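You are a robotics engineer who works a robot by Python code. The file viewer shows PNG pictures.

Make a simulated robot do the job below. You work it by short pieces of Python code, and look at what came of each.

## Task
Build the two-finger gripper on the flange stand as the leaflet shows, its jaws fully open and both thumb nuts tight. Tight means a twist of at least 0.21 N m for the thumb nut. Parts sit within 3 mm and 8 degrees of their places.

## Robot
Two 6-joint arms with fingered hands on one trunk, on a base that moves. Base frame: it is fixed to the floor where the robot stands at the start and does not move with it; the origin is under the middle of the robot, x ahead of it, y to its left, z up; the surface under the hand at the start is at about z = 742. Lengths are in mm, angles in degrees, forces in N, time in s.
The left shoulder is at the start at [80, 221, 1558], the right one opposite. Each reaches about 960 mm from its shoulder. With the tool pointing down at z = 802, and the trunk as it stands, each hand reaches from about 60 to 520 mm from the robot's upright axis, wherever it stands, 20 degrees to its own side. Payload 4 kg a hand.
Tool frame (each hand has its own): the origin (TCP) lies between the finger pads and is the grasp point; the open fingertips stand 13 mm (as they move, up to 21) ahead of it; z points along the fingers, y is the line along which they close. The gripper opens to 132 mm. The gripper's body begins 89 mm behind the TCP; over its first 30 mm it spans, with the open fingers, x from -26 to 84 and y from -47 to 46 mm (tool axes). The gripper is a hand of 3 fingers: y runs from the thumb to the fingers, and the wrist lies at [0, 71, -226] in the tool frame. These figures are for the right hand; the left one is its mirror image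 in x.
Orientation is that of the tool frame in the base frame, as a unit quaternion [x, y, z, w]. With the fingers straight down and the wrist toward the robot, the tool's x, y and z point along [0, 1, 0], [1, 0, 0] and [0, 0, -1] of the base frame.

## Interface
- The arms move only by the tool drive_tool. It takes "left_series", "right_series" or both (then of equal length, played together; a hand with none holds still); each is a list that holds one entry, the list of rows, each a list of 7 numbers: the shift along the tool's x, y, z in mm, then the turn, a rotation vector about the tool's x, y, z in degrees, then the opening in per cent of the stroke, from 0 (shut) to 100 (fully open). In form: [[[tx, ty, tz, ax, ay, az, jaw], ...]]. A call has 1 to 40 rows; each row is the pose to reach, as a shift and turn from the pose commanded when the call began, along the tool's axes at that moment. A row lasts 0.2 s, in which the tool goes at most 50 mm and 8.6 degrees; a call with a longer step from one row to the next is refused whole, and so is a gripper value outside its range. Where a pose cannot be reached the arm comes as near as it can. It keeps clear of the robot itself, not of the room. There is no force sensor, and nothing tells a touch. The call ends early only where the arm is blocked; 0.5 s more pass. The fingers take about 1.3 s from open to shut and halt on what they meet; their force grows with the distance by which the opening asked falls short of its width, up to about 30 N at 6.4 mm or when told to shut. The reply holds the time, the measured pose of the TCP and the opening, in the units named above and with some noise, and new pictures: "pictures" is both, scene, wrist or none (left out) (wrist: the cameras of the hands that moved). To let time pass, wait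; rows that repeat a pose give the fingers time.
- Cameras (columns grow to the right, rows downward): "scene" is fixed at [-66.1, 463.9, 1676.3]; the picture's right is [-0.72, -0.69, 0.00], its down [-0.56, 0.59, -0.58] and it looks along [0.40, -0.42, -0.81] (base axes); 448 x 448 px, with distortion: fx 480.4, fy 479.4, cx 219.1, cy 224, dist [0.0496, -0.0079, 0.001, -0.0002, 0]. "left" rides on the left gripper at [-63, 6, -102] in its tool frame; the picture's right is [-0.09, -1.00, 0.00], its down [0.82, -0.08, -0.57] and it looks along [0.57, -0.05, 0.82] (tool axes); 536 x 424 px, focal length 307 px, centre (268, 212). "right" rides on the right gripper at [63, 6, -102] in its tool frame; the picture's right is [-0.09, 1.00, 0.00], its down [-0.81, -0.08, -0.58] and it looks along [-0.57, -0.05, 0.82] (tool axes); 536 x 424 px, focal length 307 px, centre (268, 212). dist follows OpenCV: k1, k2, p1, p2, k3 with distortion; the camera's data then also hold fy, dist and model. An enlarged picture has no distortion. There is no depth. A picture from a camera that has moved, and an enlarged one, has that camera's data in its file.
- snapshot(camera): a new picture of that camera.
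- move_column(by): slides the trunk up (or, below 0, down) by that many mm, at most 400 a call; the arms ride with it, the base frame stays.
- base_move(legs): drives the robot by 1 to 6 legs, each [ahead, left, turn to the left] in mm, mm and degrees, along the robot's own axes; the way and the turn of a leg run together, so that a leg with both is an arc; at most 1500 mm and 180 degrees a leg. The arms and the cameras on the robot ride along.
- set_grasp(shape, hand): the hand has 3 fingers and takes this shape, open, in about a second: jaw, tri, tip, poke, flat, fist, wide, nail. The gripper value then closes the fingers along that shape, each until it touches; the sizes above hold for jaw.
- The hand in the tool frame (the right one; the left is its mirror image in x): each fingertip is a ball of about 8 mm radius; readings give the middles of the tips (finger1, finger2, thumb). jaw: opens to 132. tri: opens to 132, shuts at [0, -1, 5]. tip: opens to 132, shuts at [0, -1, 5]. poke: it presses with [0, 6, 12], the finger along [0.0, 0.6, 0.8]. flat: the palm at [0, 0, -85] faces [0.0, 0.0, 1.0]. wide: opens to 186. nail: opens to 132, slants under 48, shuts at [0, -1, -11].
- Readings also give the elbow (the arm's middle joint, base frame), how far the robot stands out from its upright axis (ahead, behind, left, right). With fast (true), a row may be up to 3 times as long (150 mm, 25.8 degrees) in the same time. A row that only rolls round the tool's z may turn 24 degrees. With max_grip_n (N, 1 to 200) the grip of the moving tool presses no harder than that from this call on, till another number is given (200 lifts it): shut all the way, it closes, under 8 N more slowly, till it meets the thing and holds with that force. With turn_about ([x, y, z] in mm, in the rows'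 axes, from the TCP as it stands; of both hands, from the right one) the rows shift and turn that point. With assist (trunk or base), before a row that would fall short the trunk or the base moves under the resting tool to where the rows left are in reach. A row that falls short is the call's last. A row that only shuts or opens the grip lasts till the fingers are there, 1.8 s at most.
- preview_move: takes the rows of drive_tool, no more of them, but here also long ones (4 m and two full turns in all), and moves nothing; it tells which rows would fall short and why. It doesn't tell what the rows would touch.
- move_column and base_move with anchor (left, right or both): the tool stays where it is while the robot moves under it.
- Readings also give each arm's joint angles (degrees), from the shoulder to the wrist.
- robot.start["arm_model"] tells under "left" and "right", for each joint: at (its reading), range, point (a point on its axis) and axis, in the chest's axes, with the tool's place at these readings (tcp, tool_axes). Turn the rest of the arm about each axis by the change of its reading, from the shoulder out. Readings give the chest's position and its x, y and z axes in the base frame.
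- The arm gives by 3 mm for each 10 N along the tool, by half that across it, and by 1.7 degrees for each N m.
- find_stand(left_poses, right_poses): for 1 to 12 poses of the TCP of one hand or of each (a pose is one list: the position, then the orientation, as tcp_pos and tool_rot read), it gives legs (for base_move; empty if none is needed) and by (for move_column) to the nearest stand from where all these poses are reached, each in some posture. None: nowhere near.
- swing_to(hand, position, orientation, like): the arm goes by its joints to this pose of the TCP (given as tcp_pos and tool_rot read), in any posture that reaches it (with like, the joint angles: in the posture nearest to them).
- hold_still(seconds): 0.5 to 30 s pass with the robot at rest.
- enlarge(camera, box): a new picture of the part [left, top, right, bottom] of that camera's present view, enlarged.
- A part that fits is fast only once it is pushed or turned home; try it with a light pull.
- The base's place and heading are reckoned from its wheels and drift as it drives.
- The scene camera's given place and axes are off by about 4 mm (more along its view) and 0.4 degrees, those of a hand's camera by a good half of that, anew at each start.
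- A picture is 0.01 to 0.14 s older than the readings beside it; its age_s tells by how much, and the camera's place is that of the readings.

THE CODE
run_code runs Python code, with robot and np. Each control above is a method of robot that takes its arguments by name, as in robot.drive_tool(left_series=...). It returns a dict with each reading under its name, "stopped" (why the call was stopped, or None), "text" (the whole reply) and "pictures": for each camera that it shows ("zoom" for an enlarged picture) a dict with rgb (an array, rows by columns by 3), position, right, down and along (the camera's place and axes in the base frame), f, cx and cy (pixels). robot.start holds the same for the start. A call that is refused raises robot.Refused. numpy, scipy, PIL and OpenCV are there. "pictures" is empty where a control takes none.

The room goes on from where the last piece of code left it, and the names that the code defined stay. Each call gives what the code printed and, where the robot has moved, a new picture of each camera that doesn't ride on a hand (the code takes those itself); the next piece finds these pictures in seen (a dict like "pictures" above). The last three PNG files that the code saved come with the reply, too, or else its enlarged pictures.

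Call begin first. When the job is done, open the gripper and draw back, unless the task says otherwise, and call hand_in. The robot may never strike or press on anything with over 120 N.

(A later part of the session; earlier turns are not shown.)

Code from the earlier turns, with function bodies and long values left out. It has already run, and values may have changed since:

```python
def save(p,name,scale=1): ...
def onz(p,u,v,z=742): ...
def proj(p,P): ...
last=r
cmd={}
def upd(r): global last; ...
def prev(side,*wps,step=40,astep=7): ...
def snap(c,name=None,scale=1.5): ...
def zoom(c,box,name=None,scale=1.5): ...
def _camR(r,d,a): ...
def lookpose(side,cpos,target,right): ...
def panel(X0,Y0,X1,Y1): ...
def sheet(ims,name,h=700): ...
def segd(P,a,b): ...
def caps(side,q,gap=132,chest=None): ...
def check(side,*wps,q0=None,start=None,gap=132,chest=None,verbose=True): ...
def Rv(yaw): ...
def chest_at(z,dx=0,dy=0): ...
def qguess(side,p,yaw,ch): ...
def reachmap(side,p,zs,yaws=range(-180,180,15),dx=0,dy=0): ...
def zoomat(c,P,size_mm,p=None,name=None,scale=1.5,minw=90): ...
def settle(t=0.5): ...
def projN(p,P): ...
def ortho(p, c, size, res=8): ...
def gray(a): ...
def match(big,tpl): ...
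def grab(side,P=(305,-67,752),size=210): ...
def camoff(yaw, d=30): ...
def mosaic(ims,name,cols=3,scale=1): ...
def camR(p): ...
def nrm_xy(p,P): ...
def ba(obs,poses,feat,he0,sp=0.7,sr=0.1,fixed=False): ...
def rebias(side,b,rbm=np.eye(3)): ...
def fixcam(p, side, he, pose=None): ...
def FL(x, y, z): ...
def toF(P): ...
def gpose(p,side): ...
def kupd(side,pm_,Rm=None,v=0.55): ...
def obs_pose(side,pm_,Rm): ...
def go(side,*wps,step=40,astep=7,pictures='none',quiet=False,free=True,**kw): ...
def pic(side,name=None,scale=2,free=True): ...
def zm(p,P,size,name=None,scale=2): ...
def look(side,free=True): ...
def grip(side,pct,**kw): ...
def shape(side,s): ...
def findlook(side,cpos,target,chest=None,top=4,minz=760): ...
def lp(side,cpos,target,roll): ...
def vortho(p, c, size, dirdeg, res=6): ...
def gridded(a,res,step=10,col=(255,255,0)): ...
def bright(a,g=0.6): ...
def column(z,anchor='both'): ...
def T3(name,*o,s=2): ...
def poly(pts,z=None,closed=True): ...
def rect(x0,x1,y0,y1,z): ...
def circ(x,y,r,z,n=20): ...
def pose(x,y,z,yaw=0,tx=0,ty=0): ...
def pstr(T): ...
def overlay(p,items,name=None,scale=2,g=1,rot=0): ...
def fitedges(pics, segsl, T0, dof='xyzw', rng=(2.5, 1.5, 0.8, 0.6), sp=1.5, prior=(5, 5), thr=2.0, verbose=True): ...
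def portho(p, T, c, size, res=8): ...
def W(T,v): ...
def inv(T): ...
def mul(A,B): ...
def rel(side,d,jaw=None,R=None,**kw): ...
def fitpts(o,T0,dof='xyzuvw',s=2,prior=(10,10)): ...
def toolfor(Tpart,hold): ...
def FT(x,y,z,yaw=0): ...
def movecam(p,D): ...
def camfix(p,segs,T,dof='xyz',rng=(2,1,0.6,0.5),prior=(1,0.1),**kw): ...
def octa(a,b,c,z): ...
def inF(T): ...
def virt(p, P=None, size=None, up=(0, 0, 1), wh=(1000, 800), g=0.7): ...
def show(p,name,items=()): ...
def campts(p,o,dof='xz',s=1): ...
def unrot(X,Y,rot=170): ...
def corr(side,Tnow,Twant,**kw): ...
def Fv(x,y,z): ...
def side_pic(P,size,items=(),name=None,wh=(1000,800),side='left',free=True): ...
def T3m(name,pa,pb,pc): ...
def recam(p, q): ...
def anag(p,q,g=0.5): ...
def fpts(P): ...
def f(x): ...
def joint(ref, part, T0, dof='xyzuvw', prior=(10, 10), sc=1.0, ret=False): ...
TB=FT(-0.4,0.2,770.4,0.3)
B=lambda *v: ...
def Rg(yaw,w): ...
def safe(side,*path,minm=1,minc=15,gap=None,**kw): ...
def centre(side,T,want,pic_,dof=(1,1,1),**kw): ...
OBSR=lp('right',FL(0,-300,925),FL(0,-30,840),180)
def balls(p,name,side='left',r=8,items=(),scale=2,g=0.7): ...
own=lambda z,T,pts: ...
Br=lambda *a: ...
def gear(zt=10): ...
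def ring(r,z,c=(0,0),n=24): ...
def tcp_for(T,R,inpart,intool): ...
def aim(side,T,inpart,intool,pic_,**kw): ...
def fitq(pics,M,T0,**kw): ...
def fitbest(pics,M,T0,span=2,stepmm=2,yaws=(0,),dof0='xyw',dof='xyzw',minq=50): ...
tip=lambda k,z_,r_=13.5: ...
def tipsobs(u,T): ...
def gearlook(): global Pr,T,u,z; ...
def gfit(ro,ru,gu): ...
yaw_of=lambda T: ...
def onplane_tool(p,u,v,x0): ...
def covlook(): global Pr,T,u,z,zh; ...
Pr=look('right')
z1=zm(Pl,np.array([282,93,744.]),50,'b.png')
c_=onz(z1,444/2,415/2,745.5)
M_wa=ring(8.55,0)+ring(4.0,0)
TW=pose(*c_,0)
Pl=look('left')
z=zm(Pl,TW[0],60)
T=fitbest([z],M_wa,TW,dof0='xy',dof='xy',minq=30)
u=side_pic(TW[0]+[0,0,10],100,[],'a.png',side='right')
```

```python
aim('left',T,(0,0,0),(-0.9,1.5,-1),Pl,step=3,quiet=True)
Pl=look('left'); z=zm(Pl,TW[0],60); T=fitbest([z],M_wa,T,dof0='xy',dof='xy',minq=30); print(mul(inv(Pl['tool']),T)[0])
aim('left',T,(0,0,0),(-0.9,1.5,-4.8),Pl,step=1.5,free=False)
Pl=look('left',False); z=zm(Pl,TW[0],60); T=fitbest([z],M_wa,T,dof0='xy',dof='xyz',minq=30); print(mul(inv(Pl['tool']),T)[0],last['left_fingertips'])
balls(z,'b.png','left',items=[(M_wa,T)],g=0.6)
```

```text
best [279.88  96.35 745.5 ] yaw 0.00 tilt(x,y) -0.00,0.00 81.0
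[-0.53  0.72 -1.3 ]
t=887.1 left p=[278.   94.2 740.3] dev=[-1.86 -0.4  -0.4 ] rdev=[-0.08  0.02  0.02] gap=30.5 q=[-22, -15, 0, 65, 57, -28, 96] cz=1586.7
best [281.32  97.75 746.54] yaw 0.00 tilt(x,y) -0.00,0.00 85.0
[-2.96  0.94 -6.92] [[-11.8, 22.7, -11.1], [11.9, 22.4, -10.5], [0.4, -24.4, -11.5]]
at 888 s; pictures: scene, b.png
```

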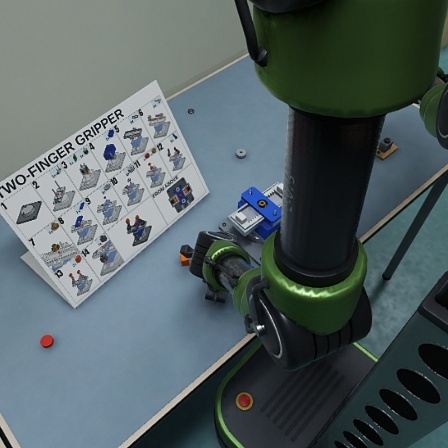

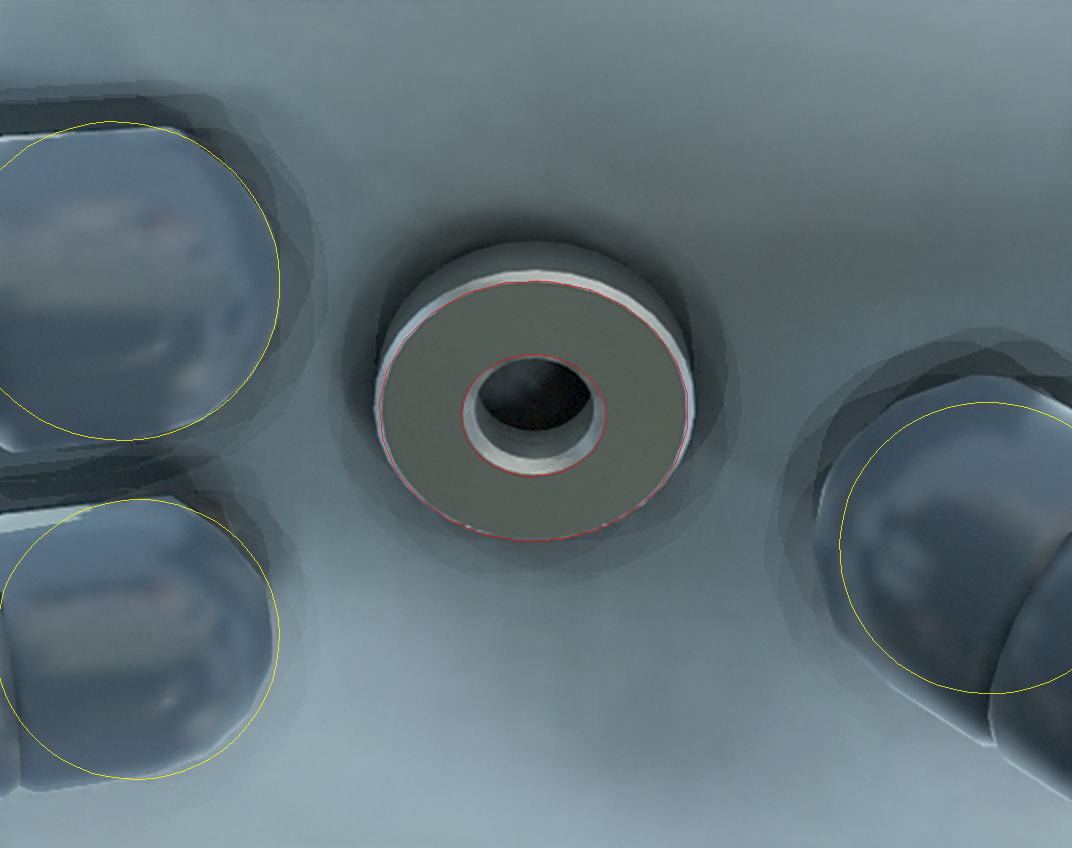

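```python
rel('left',Pl['tool'][1]@np.array([-1.3,-0.4,0.6]),free=False)
grip('left',0,max_grip_n=6); upd(robot.hold_still(seconds=1))
Pl=look('left',False); z=zm(Pl,TW[0],60); print(last['left_fingertips'],last['left_finger_gap'])
balls(z,'b.png','left',g=0.6)
```

```text
t=888.0 left p=[278.2  96.1 740.2] dev=[-2.99  1.19  0.1 ] rdev=[-0.08  0.02  0.02] gap=30.5 q=[-21, -15, 0, 65, 57, -29, 95] cz=1586.8
 grip 0 gap 7.4 [[-12.3, 8.8, -11.0], [12.0, 10.8, -11.0], [-0.4, -13.1, -13.5]] 
[[-12.3, 8.8, -11.0], [12.0, 10.8, -11.0], [-0.7, -12.4, -12.9]] 7.2
at 891 s; pictures: scene, b.png
```

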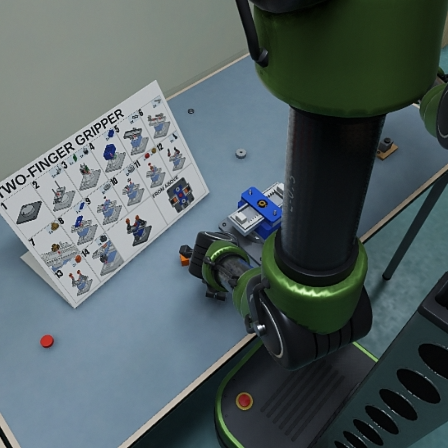

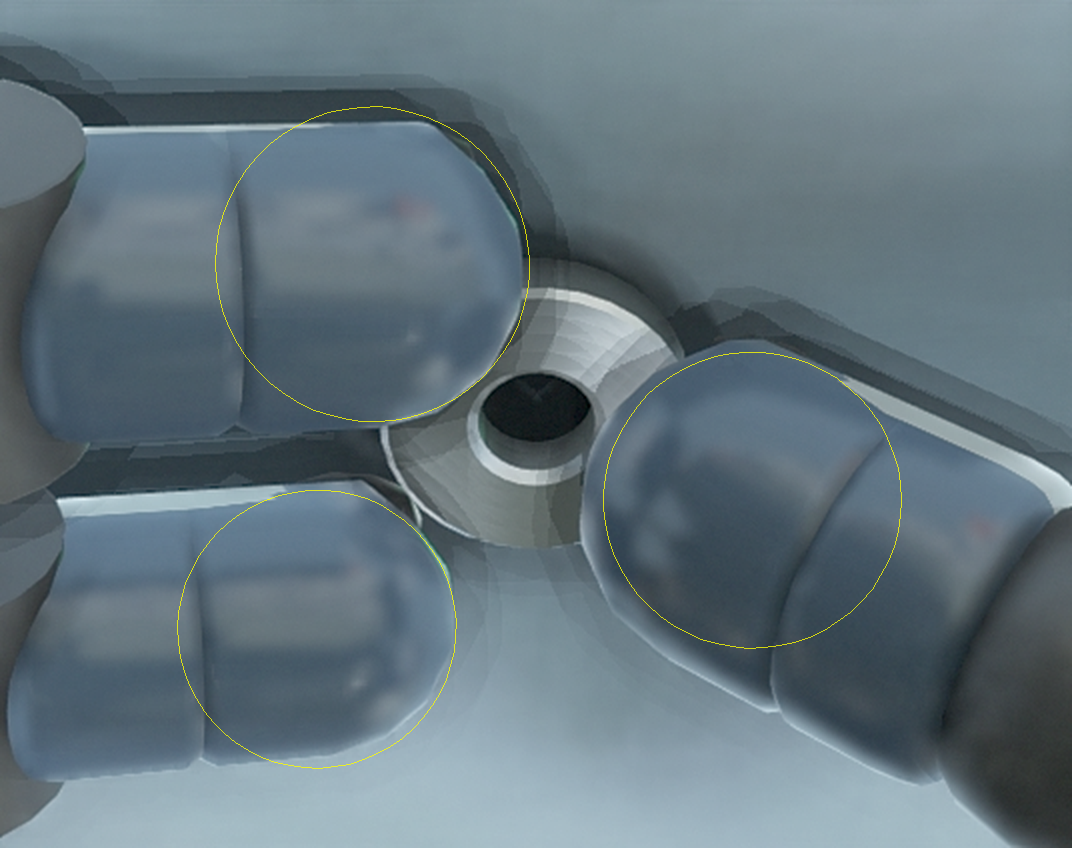

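```python
rel('left',(0,0,9),step=2,free=False)
Pl=look('left'); z=zm(Pl,W(Pl['tool'],(0,0,-4)),60); print(last['left_fingertips'],last['left_finger_gap']); balls(z,'a.png','left',g=0.6)
upd(robot.hold_still(seconds=3))
Pl=look('left'); z=zm(Pl,W(Pl['tool'],(0,0,-4)),60); print(last['left_fingertips'],last['left_finger_gap']); balls(z,'b.png','left',g=0.6)
```

```text
t=892.4 left p=[279.7  94.8 750.2] dev=[-1.49 -0.11  1.1 ] rdev=[-0.05 -0.09  0.02] gap=5.6 q=[-21, -16, 0, 68, 54, -30, 98] cz=1586.7
[[-12.1, 8.8, -11.5], [12.2, 9.7, -10.9], [-0.7, -12.4, -12.9]] 5.4
[[-12.1, 8.3, -9.8], [12.2, 9.7, -10.9], [-0.7, -12.4, -12.9]] 5.0
at 896 s; pictures: scene, a.png, b.png
```

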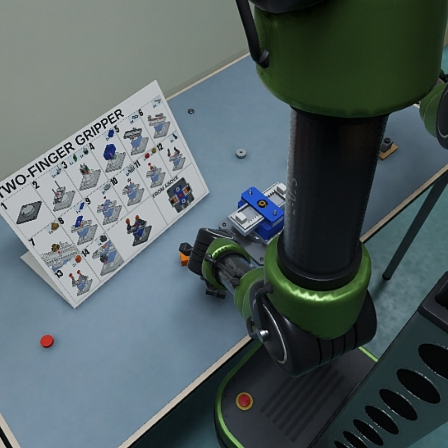

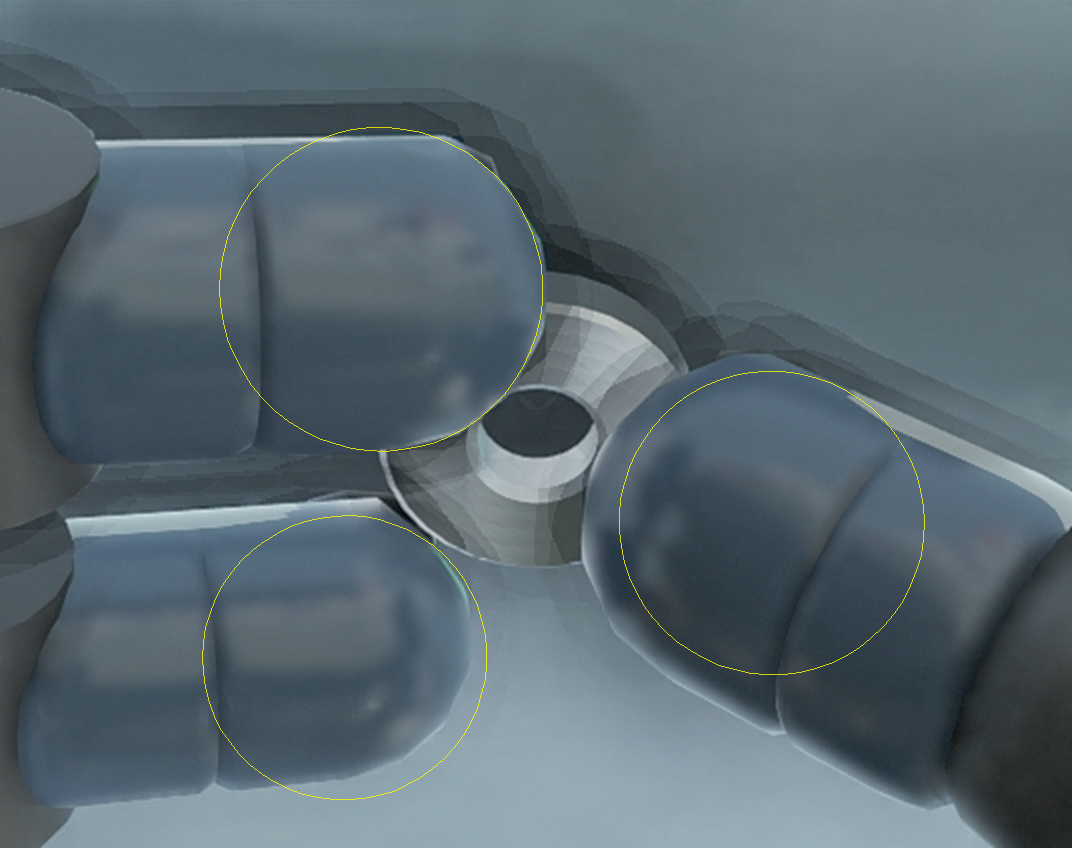

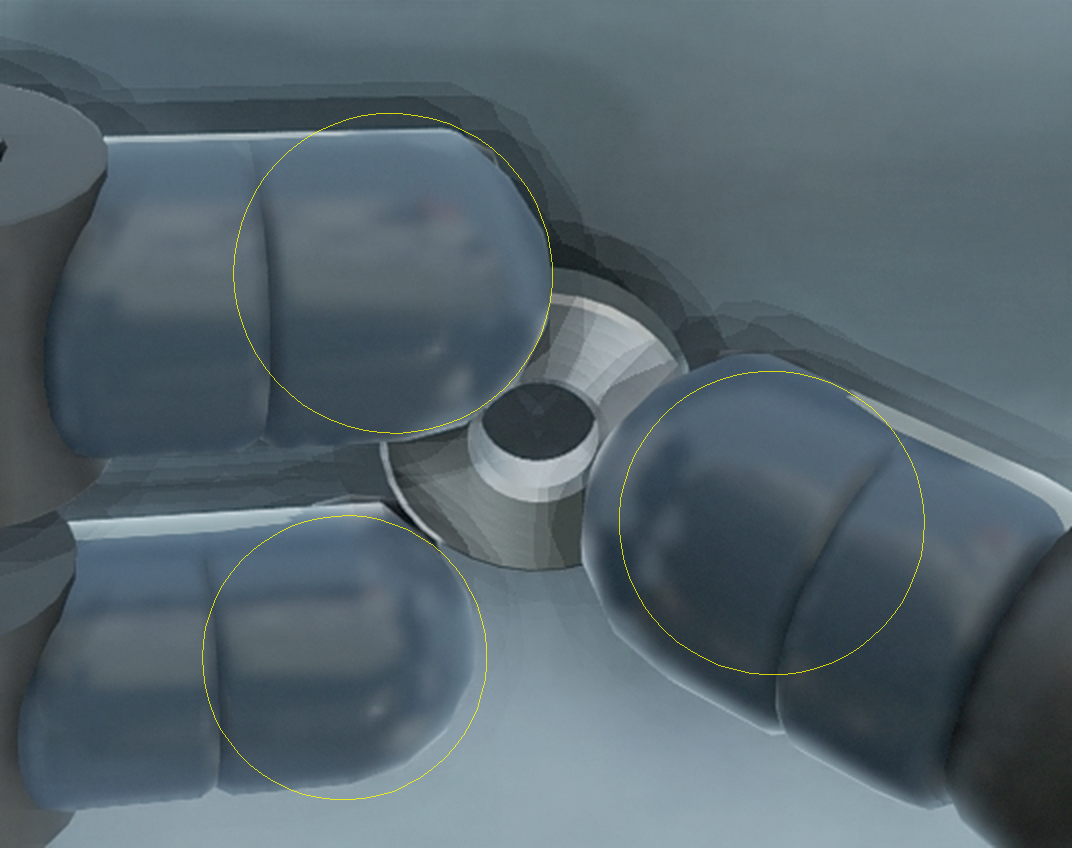

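```python
upd(robot.hold_still(seconds=3))
Pl=look('left'); z=zm(Pl,W(Pl['tool'],(0,0,-4)),60); print(last['left_fingertips'],last['left_finger_gap'])
T0=(W(Pl['tool'],(0,0.3,-4)),np.eye(3))
T=fitbest([z],M_wa,T0,span=1,stepmm=1,dof0='xy',dof='xyuv',minq=20); HW=mul(inv(Pl['tool']),T); print(HW[0])
balls(z,'b.png','left',items=[(M_wa,T)],g=0.6)
```

```text
[[-12.1, 8.3, -9.8], [12.0, 9.7, -10.0], [0.2, -11.2, -12.8]] 3.5
best [279.54  95.09 752.94] yaw 0.00 tilt(x,y) -2.59,-0.21 50.0
[ 1.05  0.46 -4.  ]
at 900 s; pictures: scene, b.png
```

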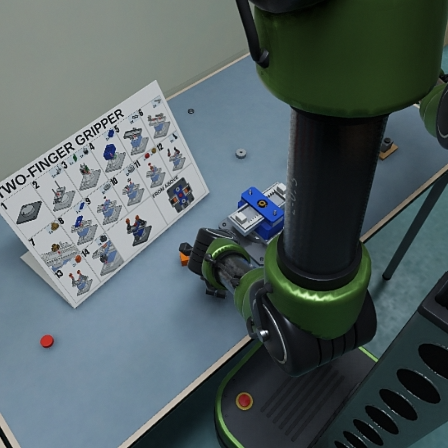

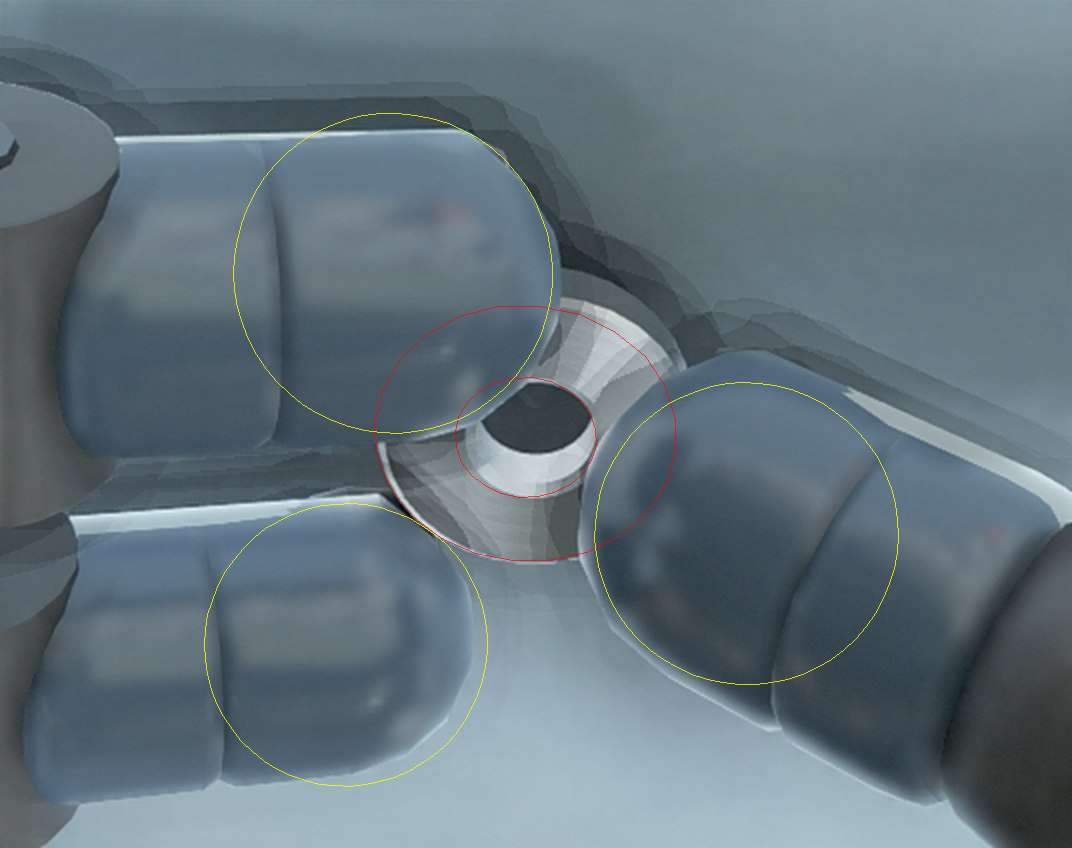

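```python
ims=[]
for i in range(2):
    upd(robot.hold_still(seconds=4))
    Pl=look('left'); z=zm(Pl,W(Pl['tool'],(0,0,-4)),60); print(last['left_fingertips'],last['left_finger_gap'])
    balls(z,'ab'[i]+'.png','left',items=[(M_wa,mul(Pl['tool'],HW))],g=0.6)
```

```text
[[-12.1, 8.3, -9.8], [12.0, 9.7, -10.0], [0.5, -12.0, -14.3]] 3.4
[[-12.1, 8.3, -9.8], [12.0, 9.7, -10.0], [-0.3, -10.7, -13.1]] 3.6
at 909 s; pictures: scene, a.png, b.png
```

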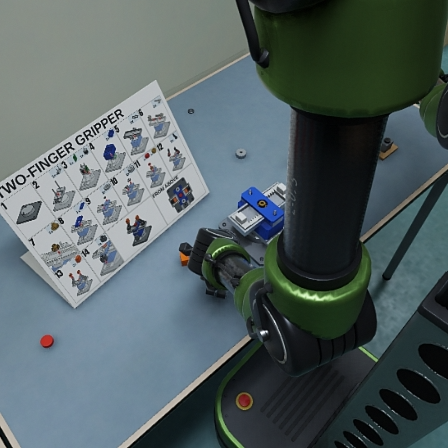

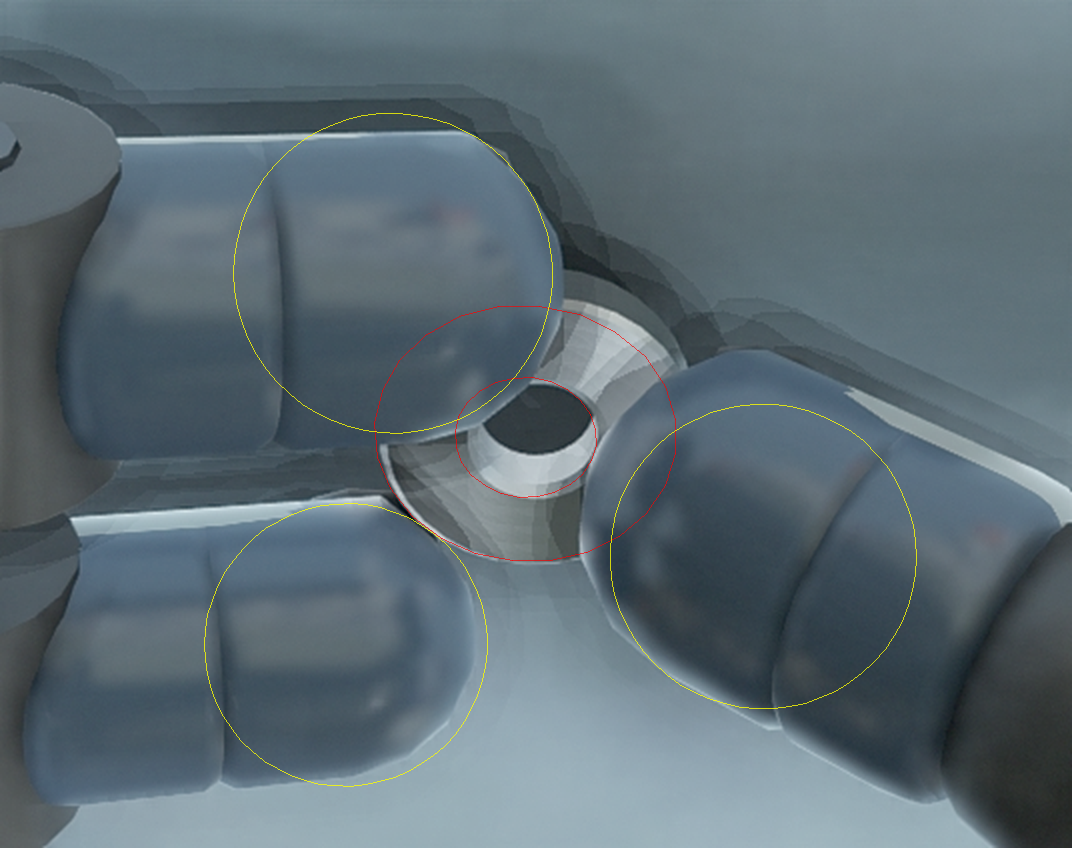

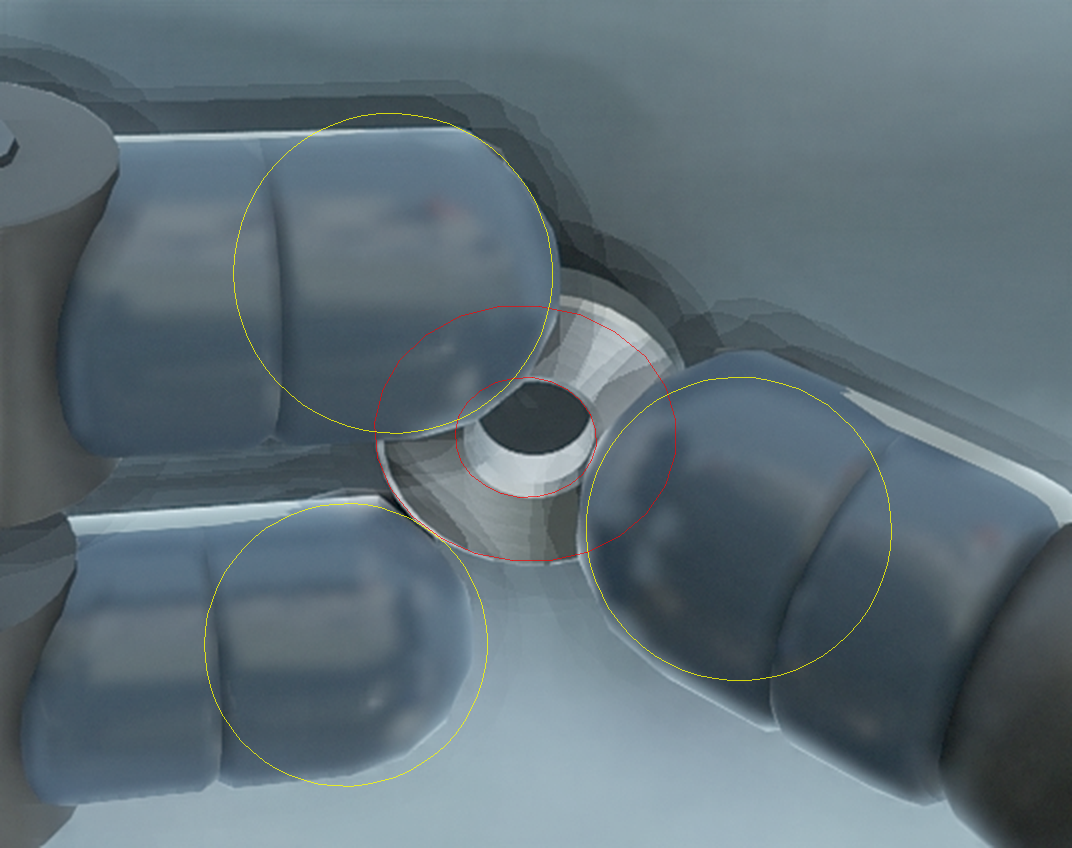

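```python
HW=(np.array([0.9,0.2,-4.0]),Rv(85).T)
S1=B(-38,0,0); S2=B(38,0,0)
Tt=(tcp_for(pose(*B(-38,0,102)),Rv(85),(0,0,0),HW[0]),Rv(85))
safe('left',(cmd['left'][0]+[0,10,130],),(Tt[0]+[0,60,20],Rv(85)),(Tt[0]+[0,0,12],Rv(85)),Tt,step=20,astep=5)
def walook(side,S,zc=92):
    global Pw,z,u
    Pw=look(side,False); z=zm(Pw,W(Pw['tool'],(0,0,0)),45); overlay(z,[],'b.png',g=0.6)
    u=side_pic(S+[0,0,zc],45,[],'a.png',side='right' if side=='left' else 'left'); print(last[side+'_fingertips'],last[side+'_finger_gap'])
walook('left',S1,95)
```

```text
t=913.3 left p=[273.4 -61.2 869.2] dev=[-0.52  0.36  0.8 ] rdev=[ 0.01  0.23 -0.16] gap=4.2 q=[-46, -11, 0, 87, 37, -54, 115] cz=1587.6
[[-12.1, 8.3, -9.8], [11.7, 10.2, -10.8], [-0.3, -10.7, -13.1]] 4.2
at 914 s; pictures: scene, b.png, a.png
```

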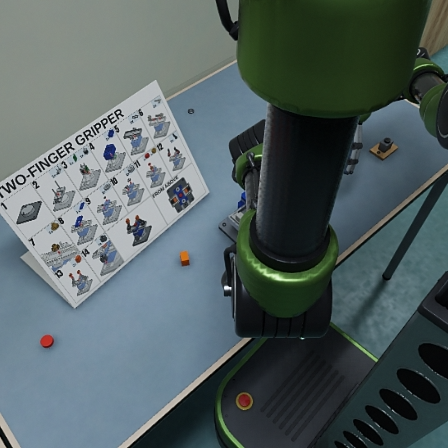

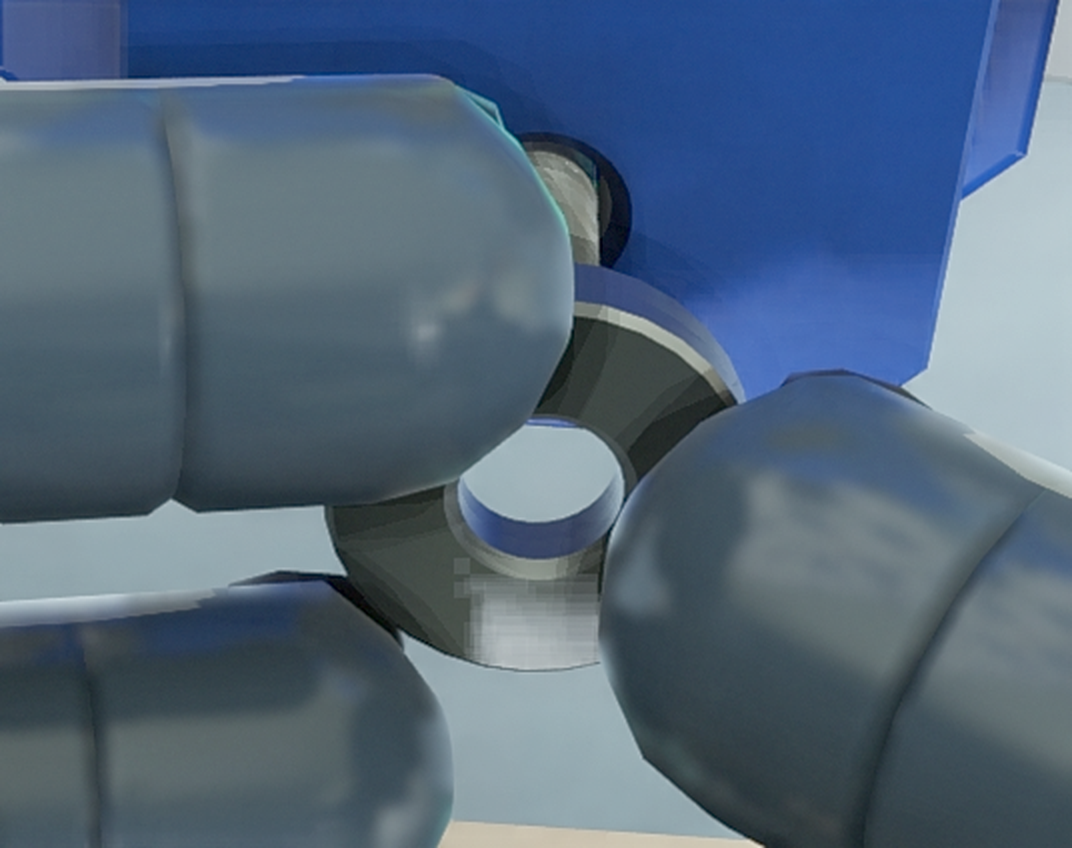

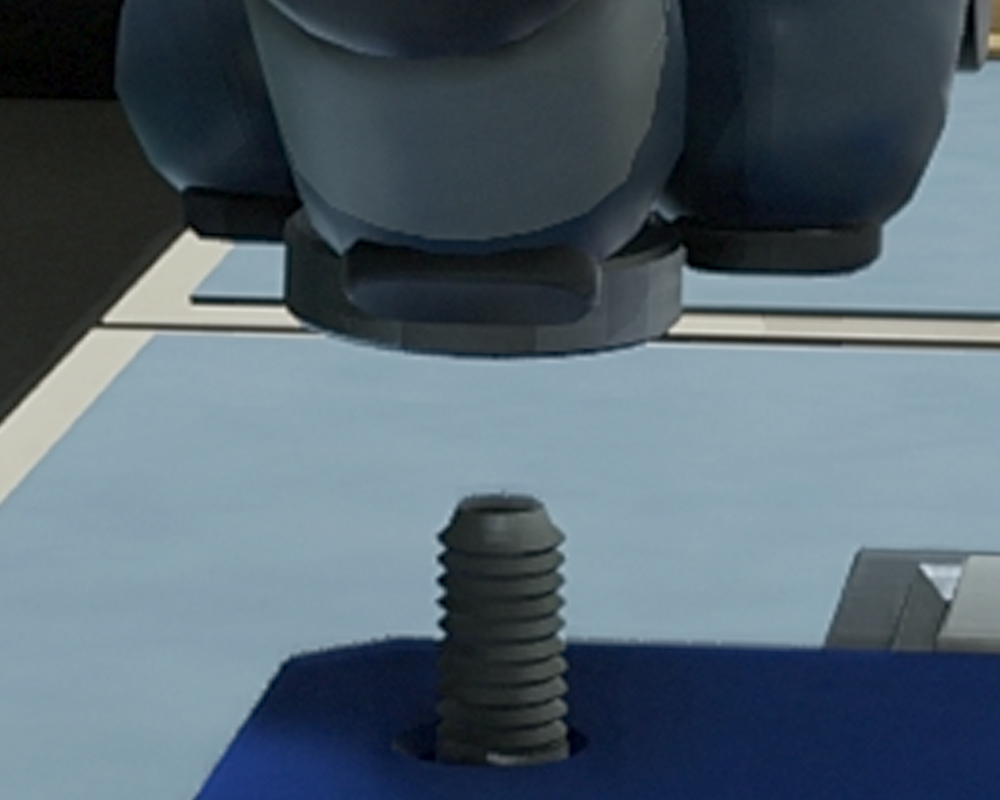

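```python
zt_=W(Pw['tool'],HW[0])[2]
a_=onz(z,540/2,497/2,zt_); b_=onz(z,540/2,208/2,zt_-24.2); d_=TB[1].T@(b_-a_); print(d_)
rel('left',TB[1]@np.array([0.8,d_[1],-7]),step=2,free=False)
walook('left',S1,92)
```

```text
[  0.39  -0.05 -24.2 ]
t=915.4 left p=[273.  -61.4 862. ] dev=[-1.72  0.27  0.6 ] rdev=[ 0.01  0.23 -0.16] gap=4.2 q=[-46, -10, 0, 86, 38, -53, 114] cz=1587.6
[[-12.1, 8.3, -9.8], [11.7, 10.2, -10.8], [-0.3, -10.7, -13.1]] 4.2
at 916 s; pictures: scene, b.png, a.png
```

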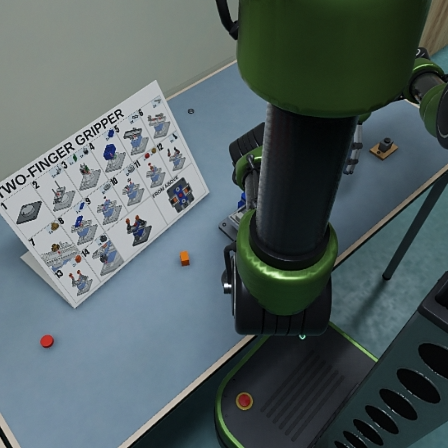

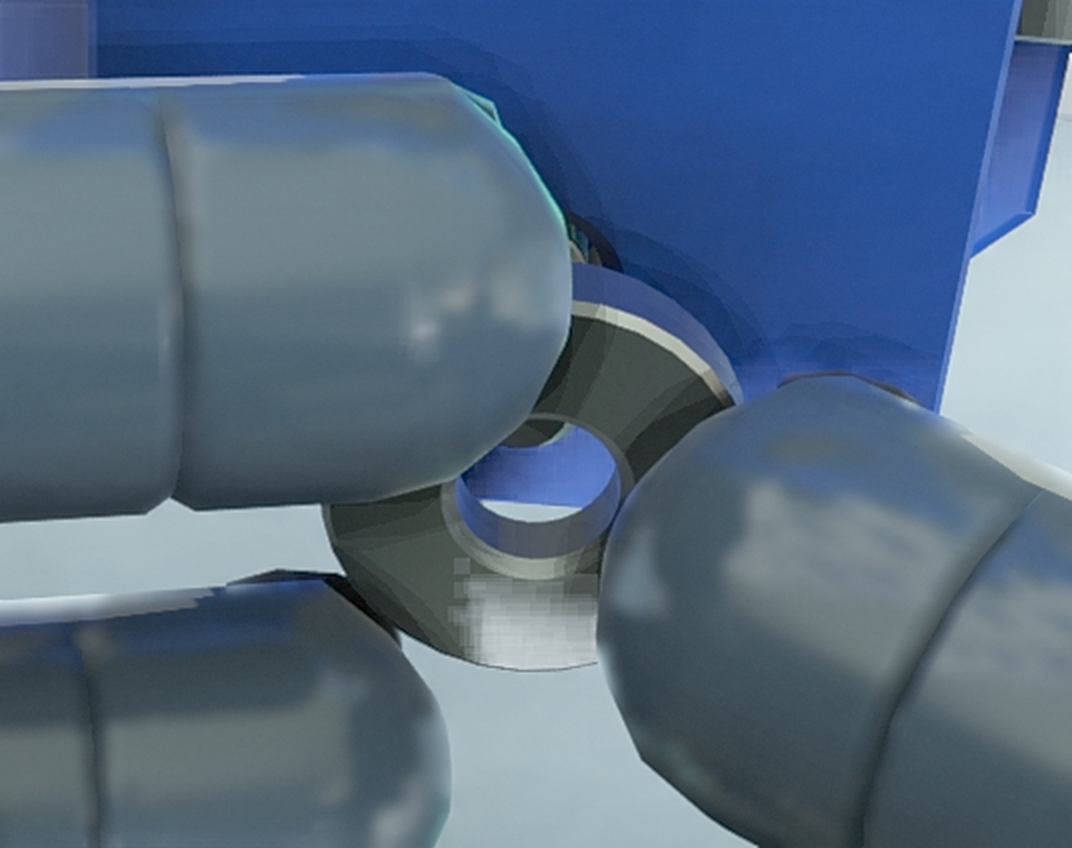

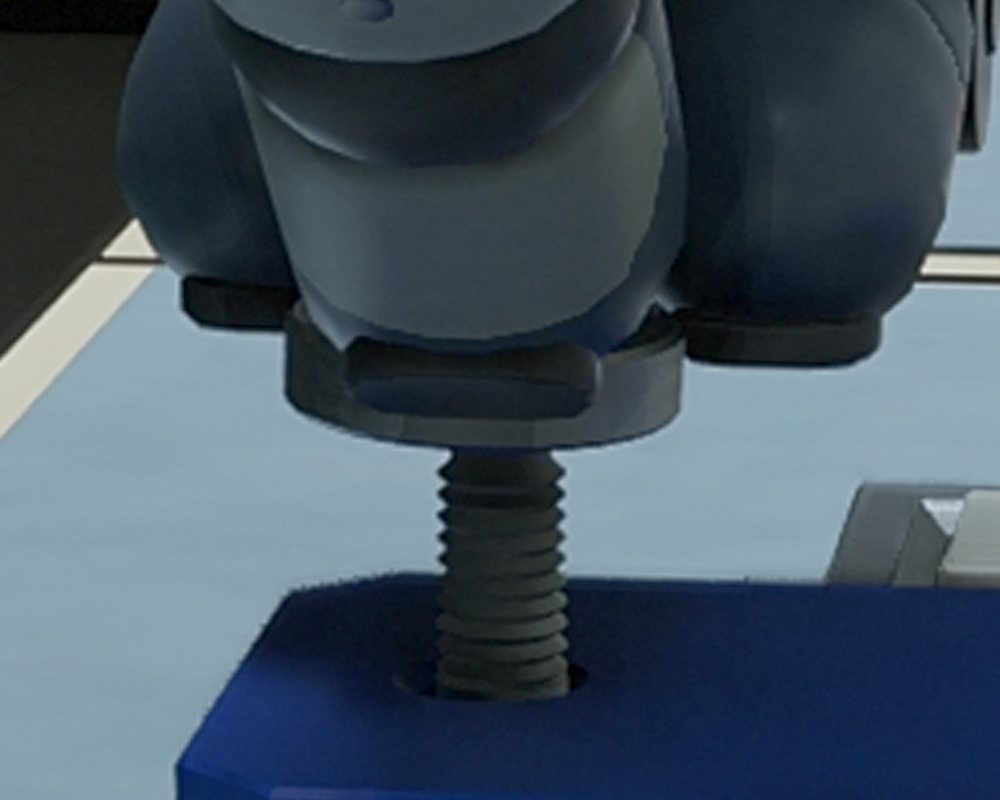

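```python
rel('left',TB[1]@np.array([1.0,0.7,-0.6]),free=False)
walook('left',S1,92)
```

```text
t=917.1 left p=[273.9 -61.1 862.3] dev=[-1.87 -0.04  1.5 ] rdev=[-0.1   0.23 -0.16] gap=4.2 q=[-46, -10, 0, 86, 38, -53, 114] cz=1587.6
[[-12.1, 8.3, -9.8], [11.7, 10.2, -10.8], [-0.3, -10.7, -13.1]] 4.2
at 918 s; pictures: scene, b.png, a.png
```

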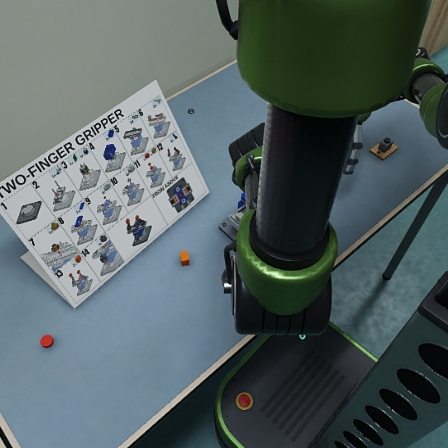

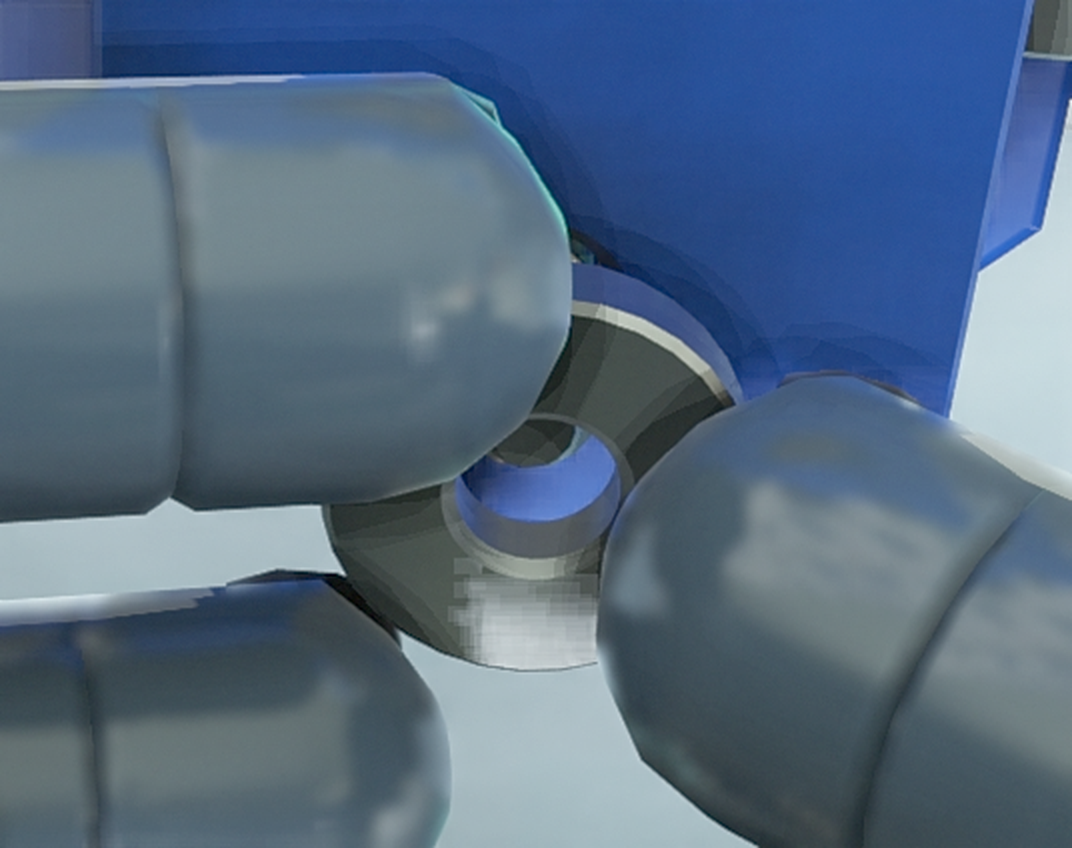

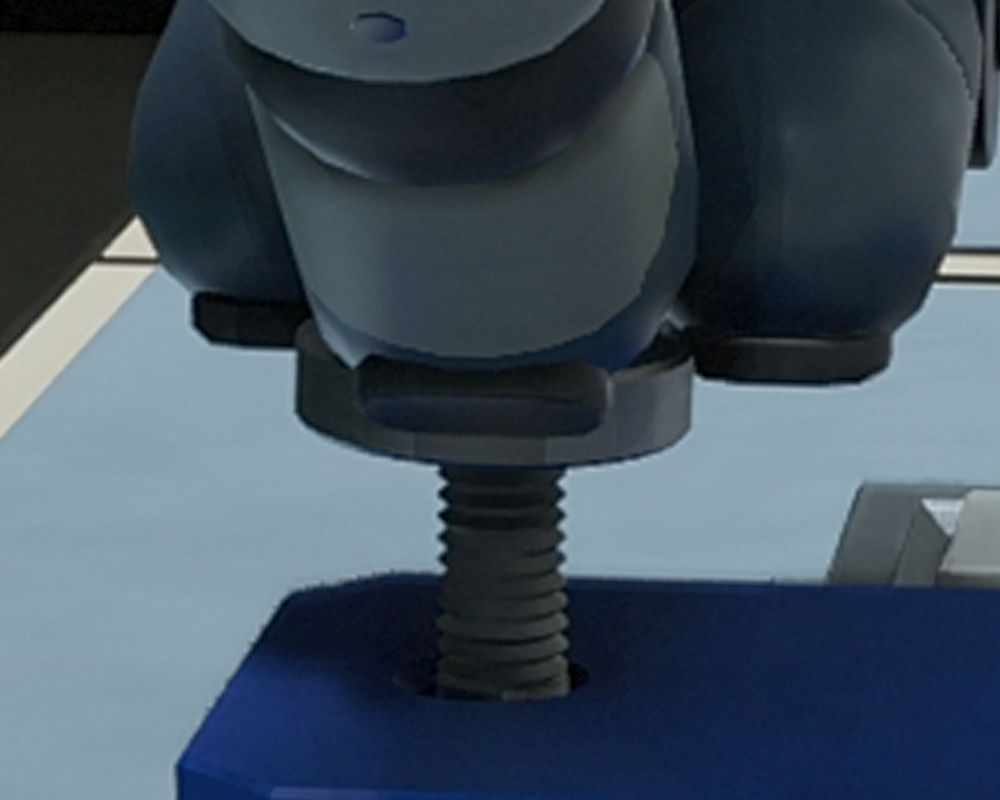

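```python
rel('left',TB[1]@np.array([0.4,0.3,-0.3]),free=False,quiet=True)
rel('left',(0,0,-4.7),step=1,free=False)
walook('left',S1,88)
```

```text
t=919.7 left p=[273.3 -60.7 856.3] dev=[-2.89  0.09  0.5 ] rdev=[ 0.01  0.23 -0.16] gap=4.2 q=[-46, -10, 0, 84, 38, -52, 113] cz=1587.6
[[-12.1, 8.3, -9.8], [11.7, 10.2, -10.8], [-0.3, -10.7, -13.1]] 4.2
at 921 s; pictures: scene, b.png, a.png
```

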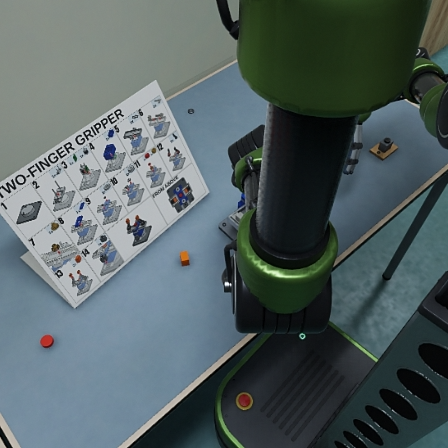

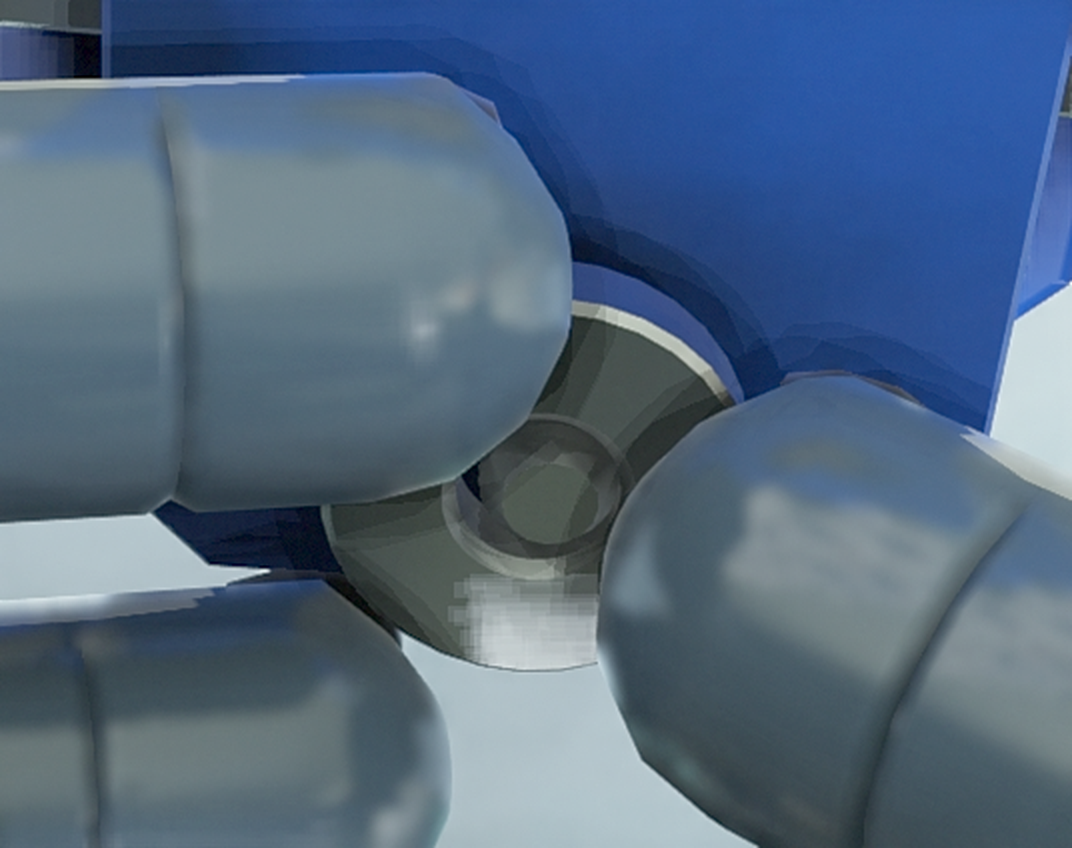

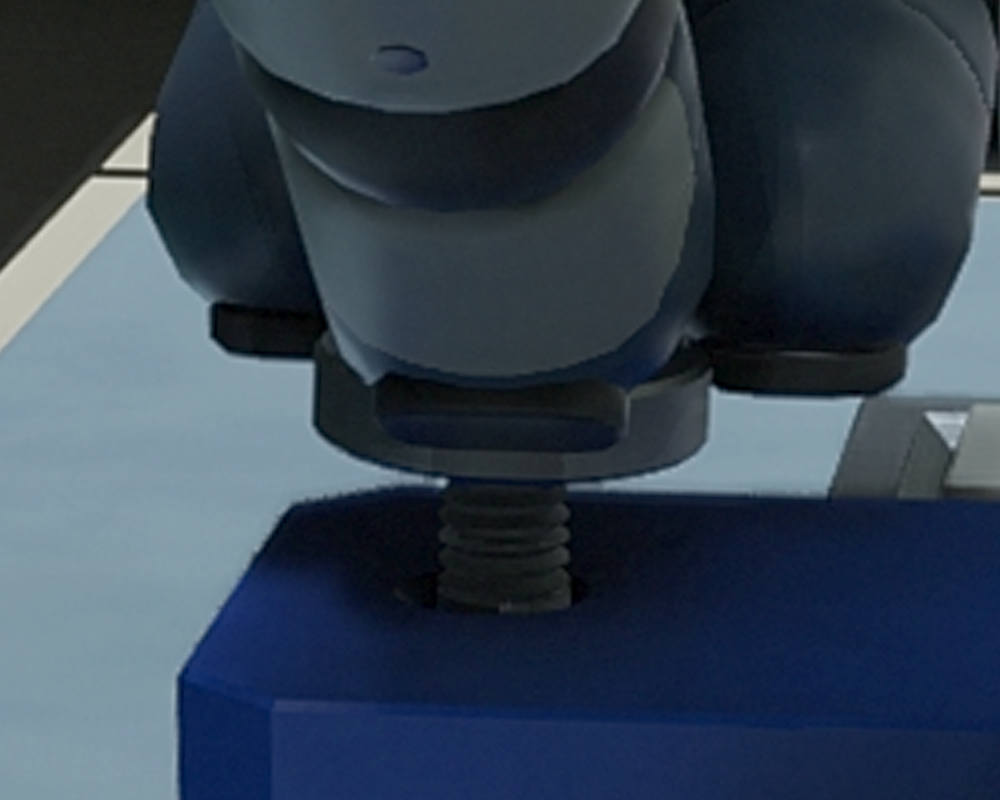

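```python
rel('left',TB[1]@np.array([-0.3,-0.3,-6]),step=1.2,free=False)
u=side_pic(S1+[0,0,85],45,[],'c.png',side='right')
grip('left',16)
rel('left',(0,0,45),step=8,free=False)
u=side_pic(S1+[0,0,85],45,[],'a.png',side='right')
```

```text
t=922.1 left p=[274.5 -60.4 849.6] dev=[-1.37  0.67 -0.2 ] rdev=[-0.1   0.35 -0.16] gap=4.2 q=[-46, -10, 0, 83, 39, -51, 112] cz=1587.6
 grip 16 gap 20.6 [[-12.0, 18.0, -10.3], [12.2, 17.9, -9.8], [0.0, -19.2, -11.9]] 
t=925.6 left p=[274.9 -59.7 895.8] dev=[-0.97  1.37  1.  ] rdev=[-0.1   0.23 -0.16] gap=21.0 q=[-46, -12, 0, 93, 35, -57, 118] cz=1587.6
at 926 s; pictures: scene, c.png, a.png
```

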